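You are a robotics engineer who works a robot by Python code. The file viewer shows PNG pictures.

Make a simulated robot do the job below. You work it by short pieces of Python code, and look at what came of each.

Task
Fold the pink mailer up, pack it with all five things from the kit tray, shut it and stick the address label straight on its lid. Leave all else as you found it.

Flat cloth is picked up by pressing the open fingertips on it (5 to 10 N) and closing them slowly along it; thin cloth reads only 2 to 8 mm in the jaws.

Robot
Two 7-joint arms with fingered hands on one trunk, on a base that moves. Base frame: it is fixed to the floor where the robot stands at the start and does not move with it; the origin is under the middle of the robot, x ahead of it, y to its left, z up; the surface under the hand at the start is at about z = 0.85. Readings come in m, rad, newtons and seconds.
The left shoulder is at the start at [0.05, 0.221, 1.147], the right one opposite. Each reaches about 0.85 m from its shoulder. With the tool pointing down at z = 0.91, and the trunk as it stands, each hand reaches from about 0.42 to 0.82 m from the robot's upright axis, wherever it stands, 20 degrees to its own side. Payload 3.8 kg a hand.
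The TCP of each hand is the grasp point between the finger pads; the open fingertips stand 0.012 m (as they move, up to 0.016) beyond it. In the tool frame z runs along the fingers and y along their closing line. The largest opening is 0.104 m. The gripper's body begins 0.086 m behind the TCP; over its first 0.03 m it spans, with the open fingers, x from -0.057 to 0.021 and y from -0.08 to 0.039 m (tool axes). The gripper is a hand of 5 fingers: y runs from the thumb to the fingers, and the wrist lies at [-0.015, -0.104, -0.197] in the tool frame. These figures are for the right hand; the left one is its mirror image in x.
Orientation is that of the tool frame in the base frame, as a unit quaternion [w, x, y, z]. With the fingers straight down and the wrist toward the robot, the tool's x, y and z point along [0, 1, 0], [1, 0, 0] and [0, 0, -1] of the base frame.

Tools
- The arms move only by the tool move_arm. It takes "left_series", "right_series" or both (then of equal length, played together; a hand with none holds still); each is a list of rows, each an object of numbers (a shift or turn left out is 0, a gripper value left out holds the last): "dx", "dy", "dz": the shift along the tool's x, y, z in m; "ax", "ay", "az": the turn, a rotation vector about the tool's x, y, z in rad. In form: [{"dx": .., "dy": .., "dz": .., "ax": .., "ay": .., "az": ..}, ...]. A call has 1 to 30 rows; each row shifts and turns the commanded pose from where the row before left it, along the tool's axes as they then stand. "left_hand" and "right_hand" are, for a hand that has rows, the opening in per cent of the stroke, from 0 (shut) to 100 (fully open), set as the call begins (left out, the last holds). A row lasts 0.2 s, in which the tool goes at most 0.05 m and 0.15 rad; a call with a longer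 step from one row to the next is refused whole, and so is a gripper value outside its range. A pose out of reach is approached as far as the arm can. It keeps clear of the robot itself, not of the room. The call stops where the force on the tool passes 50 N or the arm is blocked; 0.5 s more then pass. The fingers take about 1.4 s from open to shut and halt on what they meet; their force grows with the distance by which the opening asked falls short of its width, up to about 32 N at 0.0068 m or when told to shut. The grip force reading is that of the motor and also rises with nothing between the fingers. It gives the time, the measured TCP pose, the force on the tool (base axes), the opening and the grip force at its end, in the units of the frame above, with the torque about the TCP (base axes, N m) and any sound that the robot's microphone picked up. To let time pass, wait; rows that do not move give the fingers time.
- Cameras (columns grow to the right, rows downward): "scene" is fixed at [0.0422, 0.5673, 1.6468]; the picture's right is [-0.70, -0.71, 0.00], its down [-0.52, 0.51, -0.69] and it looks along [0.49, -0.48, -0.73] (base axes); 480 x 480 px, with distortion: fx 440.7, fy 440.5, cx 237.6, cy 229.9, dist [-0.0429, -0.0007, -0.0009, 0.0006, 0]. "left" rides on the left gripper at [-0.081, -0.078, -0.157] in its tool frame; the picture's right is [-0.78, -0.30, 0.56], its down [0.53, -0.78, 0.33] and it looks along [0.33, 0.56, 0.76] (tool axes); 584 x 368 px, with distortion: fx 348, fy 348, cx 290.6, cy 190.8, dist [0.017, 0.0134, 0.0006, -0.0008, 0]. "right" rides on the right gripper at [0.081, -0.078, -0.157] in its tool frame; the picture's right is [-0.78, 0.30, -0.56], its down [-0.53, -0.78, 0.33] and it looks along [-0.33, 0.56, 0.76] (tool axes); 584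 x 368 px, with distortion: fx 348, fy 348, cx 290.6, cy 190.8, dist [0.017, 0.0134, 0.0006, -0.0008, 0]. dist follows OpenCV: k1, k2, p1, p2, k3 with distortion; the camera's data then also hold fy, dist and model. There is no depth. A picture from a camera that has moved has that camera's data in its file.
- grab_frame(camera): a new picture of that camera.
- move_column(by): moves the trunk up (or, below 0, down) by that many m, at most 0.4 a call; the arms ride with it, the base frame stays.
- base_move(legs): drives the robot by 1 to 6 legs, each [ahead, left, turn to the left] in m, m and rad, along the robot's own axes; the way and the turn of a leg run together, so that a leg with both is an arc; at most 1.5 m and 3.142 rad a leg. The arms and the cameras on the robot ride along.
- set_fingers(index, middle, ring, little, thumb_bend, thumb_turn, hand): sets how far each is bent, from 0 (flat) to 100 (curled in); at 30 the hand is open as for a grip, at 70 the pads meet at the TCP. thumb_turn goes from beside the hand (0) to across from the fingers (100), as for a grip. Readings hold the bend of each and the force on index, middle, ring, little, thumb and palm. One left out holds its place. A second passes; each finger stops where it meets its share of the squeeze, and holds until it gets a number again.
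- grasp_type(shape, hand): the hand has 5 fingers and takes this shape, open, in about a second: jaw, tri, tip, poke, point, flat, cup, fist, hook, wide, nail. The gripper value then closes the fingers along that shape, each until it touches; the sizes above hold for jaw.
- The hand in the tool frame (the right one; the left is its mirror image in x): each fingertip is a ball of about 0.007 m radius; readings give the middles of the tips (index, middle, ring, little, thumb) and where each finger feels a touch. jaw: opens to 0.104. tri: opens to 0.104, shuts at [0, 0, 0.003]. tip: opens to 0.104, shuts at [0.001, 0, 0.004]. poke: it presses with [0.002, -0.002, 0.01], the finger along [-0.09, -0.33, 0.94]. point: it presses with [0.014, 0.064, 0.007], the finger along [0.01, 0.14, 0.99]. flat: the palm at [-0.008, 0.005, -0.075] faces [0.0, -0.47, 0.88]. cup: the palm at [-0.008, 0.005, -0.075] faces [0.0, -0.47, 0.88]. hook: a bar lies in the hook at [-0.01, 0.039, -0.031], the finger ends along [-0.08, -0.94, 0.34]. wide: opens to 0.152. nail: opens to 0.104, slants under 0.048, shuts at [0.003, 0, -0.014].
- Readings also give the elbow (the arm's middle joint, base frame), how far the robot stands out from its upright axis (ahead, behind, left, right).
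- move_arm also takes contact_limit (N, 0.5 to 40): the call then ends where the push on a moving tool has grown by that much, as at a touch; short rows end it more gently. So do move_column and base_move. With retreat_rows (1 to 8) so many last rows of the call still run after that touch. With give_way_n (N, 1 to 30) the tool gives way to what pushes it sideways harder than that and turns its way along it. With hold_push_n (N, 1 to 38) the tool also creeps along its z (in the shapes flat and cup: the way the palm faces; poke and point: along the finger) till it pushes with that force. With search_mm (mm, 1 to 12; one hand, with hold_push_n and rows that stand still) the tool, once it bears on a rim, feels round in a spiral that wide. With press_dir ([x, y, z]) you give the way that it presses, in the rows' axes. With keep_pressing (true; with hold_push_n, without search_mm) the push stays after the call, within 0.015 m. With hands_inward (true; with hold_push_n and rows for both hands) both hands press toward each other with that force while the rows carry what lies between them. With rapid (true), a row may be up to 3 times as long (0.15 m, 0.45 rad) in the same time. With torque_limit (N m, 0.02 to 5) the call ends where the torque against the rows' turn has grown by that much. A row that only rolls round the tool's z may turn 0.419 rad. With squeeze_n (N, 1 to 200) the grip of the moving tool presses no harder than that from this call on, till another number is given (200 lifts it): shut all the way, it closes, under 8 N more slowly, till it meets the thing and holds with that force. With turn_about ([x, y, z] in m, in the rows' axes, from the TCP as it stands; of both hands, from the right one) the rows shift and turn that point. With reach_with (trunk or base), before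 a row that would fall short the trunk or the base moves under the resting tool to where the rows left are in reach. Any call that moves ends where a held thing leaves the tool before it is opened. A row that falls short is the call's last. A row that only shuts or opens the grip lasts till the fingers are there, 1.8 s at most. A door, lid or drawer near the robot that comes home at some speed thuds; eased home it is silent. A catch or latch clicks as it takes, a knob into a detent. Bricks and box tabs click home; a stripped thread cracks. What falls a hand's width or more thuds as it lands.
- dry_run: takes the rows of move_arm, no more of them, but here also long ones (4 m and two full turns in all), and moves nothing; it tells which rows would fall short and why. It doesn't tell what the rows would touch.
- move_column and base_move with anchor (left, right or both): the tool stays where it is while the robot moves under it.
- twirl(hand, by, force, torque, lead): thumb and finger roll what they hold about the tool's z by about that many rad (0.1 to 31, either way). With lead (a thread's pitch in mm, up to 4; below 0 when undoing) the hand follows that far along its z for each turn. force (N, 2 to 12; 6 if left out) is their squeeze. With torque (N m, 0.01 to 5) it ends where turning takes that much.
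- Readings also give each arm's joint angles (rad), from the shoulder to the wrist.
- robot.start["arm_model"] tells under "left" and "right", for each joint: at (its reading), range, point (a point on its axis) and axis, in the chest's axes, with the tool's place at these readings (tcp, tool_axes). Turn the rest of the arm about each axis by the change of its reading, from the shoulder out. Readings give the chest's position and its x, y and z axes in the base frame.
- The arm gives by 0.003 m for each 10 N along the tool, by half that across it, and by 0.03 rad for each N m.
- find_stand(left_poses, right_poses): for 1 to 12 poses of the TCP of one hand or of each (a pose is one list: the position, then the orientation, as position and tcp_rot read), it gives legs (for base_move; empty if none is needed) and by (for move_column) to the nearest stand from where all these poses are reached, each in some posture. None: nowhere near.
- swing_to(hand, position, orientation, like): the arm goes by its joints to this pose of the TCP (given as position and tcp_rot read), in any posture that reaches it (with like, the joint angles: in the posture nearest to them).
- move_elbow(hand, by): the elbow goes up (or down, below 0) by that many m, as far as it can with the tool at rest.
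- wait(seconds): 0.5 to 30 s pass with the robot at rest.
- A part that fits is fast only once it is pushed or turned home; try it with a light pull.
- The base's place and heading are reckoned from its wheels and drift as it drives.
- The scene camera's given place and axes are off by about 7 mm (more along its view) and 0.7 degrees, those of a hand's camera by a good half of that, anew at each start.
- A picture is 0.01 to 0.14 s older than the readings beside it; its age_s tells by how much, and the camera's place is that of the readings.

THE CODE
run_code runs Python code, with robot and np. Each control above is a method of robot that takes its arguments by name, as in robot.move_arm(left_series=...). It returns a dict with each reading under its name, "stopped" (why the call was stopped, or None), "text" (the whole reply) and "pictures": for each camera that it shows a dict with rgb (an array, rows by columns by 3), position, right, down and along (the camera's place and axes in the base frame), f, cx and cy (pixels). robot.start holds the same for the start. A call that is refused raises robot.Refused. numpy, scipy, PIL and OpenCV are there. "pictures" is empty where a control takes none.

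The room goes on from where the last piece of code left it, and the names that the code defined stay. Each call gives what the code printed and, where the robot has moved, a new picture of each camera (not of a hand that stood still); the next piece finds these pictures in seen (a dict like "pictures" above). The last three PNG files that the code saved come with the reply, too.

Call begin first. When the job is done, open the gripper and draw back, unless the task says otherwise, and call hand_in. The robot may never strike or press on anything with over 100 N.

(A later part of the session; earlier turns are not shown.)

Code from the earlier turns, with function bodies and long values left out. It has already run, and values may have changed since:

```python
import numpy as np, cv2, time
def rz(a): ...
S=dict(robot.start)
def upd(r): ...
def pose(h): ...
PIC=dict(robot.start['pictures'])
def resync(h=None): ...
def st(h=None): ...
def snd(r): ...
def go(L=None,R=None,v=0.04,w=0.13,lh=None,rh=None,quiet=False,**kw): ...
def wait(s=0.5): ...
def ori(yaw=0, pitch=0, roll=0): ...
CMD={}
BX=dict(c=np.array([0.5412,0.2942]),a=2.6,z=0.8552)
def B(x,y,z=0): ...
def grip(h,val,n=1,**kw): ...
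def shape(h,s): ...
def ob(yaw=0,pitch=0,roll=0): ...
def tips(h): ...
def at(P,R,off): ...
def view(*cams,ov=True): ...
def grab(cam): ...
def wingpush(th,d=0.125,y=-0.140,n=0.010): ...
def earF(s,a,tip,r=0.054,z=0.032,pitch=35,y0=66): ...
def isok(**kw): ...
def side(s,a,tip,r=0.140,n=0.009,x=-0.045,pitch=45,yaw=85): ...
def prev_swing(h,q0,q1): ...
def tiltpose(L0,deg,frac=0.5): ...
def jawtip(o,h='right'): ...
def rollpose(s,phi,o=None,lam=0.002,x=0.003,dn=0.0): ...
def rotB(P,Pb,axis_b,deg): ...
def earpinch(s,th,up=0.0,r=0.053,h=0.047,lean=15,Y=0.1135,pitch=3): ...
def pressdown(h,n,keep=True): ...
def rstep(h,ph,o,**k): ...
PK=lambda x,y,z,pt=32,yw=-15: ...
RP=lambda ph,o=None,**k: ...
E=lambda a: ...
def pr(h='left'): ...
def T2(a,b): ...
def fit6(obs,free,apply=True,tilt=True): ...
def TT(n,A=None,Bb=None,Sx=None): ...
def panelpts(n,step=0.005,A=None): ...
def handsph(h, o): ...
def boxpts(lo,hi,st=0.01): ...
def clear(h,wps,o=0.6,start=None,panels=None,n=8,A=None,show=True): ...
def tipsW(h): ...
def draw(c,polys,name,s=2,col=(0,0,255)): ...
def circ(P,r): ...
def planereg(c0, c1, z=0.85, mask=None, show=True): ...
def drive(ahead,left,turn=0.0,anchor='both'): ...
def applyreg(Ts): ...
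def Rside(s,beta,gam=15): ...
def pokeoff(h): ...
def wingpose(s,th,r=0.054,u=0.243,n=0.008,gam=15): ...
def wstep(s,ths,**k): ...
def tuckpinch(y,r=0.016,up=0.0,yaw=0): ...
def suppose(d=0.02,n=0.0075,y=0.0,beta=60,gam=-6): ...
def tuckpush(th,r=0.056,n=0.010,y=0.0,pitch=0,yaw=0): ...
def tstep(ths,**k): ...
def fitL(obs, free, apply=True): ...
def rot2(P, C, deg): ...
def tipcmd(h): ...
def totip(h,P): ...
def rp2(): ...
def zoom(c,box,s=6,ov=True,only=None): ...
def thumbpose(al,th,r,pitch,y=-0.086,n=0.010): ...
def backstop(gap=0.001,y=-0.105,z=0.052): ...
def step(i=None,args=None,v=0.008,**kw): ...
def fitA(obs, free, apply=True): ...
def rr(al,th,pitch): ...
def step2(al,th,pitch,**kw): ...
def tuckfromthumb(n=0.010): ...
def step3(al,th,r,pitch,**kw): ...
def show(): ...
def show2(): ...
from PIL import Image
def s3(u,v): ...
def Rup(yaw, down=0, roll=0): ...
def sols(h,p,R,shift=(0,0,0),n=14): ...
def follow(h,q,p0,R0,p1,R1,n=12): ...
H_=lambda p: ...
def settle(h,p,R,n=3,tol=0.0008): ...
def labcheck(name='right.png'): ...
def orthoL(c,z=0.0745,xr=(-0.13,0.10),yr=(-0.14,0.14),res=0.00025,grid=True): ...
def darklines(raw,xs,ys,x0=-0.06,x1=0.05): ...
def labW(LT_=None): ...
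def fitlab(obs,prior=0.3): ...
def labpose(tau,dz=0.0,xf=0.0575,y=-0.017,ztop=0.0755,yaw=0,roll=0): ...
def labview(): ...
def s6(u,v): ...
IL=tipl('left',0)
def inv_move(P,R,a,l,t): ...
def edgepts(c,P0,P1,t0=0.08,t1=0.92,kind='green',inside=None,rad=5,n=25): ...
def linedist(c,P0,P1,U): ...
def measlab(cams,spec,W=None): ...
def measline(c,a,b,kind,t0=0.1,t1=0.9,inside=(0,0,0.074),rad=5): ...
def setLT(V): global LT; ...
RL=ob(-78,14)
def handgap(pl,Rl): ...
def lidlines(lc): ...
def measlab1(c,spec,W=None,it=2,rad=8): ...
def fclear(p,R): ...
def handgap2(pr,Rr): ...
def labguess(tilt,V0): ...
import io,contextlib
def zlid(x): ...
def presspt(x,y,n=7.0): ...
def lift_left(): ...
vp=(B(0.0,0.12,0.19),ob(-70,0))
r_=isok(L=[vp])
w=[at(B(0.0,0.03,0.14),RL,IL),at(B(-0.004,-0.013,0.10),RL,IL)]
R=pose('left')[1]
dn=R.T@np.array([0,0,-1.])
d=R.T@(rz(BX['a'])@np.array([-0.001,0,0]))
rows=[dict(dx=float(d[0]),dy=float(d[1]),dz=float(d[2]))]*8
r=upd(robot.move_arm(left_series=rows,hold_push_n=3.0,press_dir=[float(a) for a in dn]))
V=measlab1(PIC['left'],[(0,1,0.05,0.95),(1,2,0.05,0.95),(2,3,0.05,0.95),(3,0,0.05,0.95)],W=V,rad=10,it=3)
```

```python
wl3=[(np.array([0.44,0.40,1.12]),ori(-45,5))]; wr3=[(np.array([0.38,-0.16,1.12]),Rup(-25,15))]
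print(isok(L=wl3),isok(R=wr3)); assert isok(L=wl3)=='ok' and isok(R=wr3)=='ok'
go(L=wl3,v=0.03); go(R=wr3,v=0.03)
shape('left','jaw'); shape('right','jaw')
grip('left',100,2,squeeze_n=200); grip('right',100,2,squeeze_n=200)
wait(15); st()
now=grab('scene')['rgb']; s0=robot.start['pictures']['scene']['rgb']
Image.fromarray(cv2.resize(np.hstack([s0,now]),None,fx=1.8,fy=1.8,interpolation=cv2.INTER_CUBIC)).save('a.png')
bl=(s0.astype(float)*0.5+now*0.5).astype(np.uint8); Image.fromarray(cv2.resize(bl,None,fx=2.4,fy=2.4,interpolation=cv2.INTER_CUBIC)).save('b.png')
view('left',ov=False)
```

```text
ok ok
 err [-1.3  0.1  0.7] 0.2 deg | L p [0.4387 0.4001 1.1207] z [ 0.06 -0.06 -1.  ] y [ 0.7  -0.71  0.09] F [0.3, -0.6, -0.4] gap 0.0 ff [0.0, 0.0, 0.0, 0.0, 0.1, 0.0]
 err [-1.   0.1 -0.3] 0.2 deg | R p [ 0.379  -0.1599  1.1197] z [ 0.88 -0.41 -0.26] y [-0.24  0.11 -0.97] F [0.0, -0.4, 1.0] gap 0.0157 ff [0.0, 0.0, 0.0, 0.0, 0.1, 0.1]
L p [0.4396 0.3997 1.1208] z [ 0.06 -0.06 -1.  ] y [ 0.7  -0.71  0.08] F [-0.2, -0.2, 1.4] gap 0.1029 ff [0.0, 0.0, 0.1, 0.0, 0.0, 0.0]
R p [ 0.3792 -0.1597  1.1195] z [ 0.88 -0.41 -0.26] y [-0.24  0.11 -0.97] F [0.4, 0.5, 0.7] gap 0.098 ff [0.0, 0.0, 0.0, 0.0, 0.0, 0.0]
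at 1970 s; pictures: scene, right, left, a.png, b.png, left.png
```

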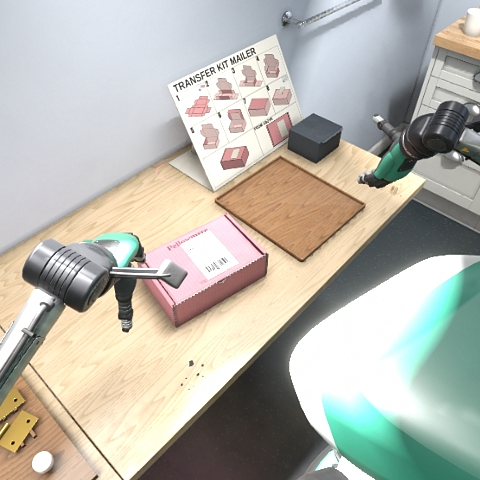

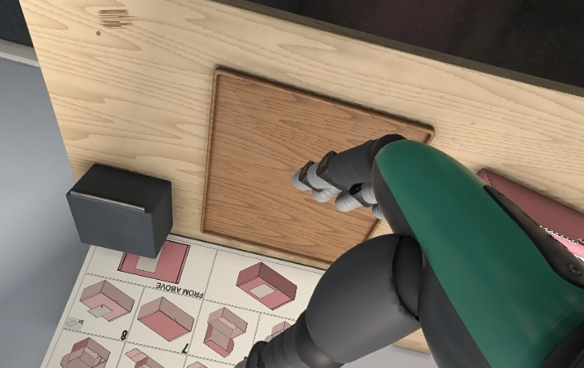

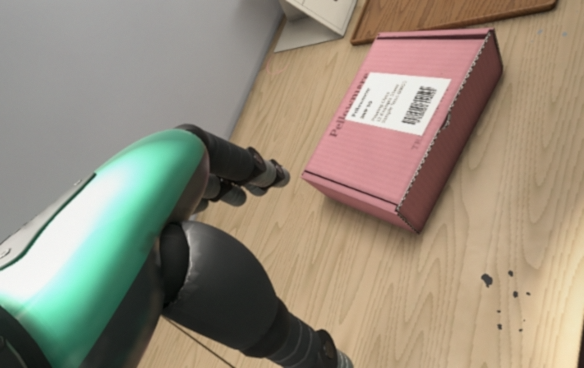

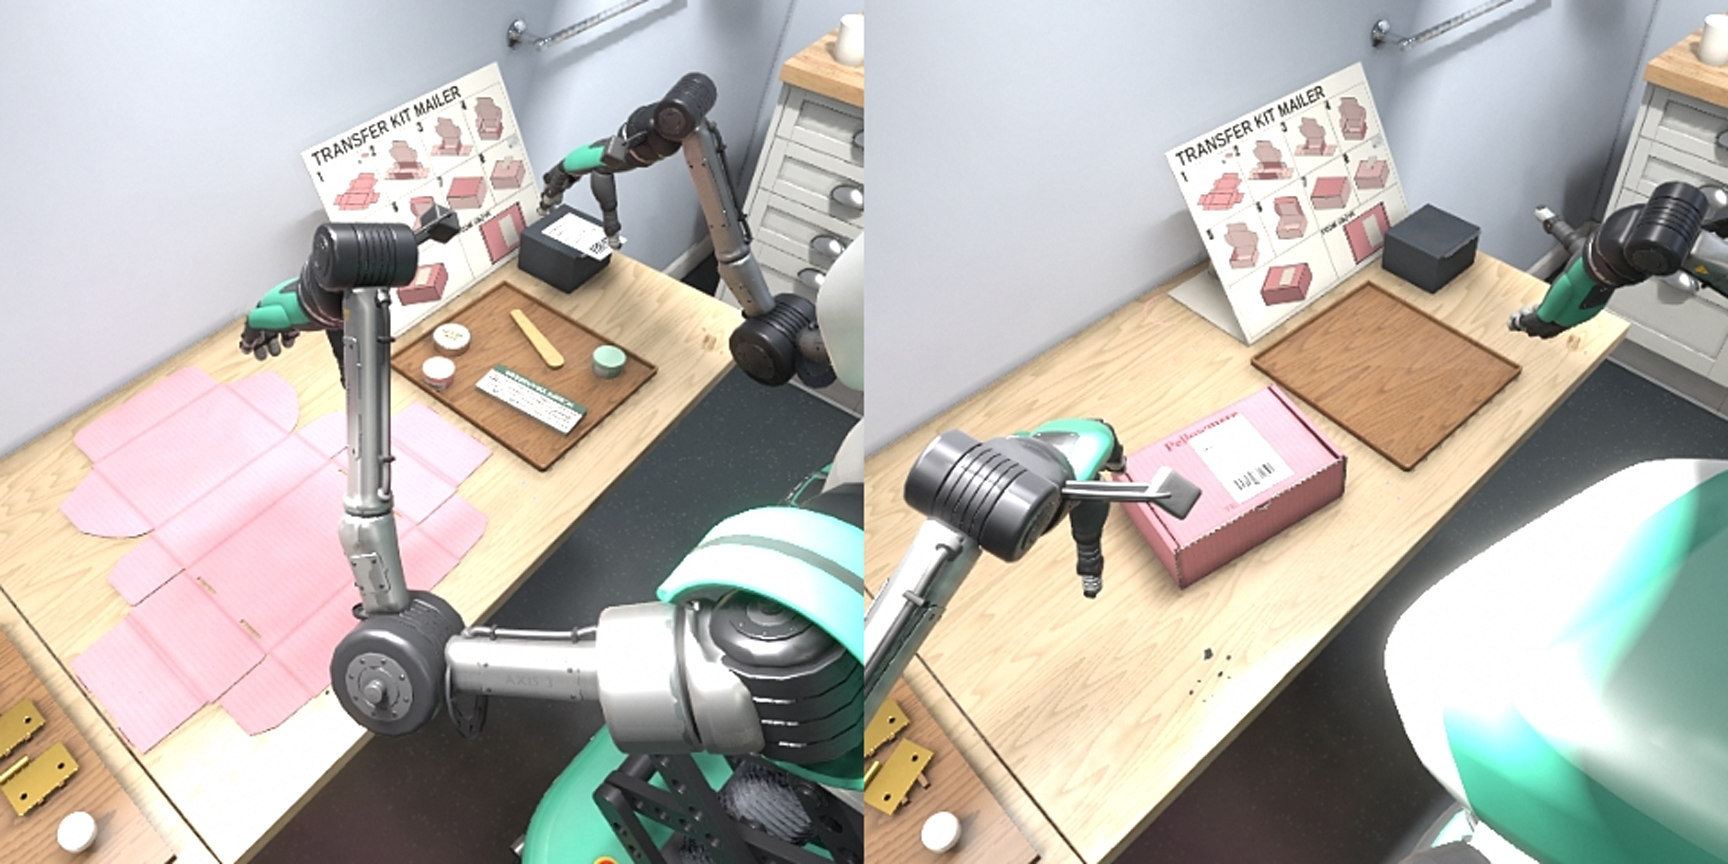

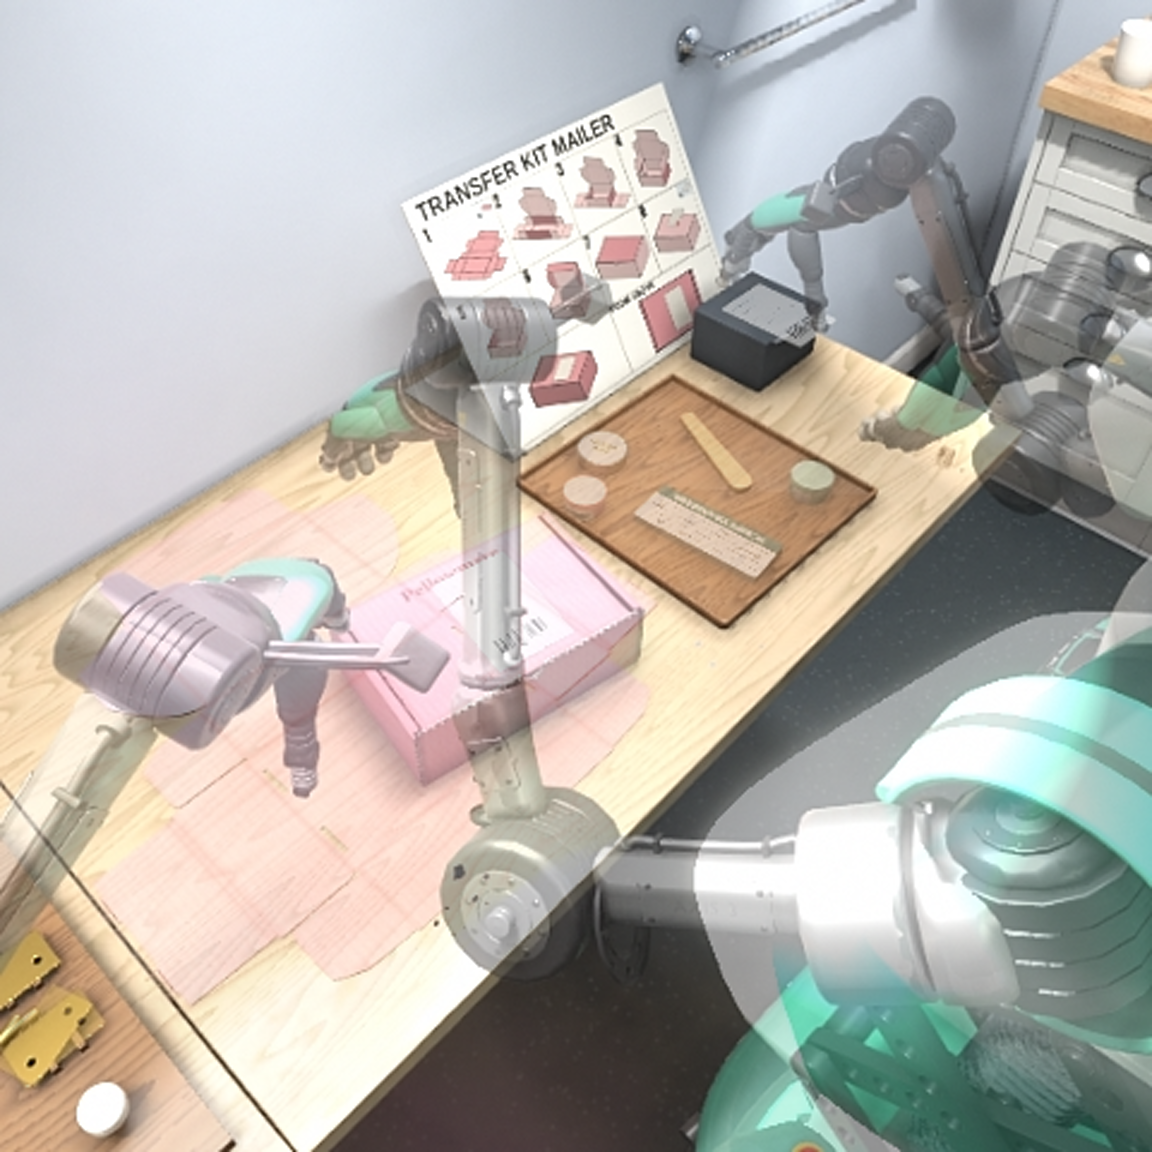

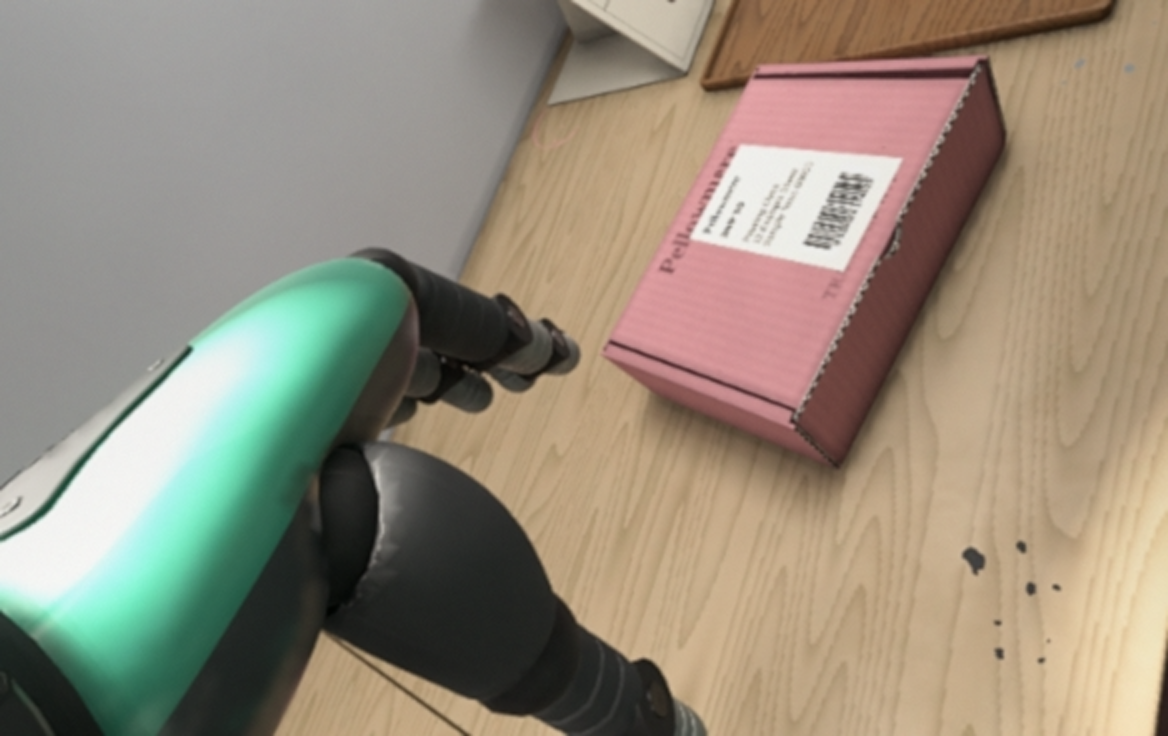

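Request:
hand_in()

```text
Handed in.
```

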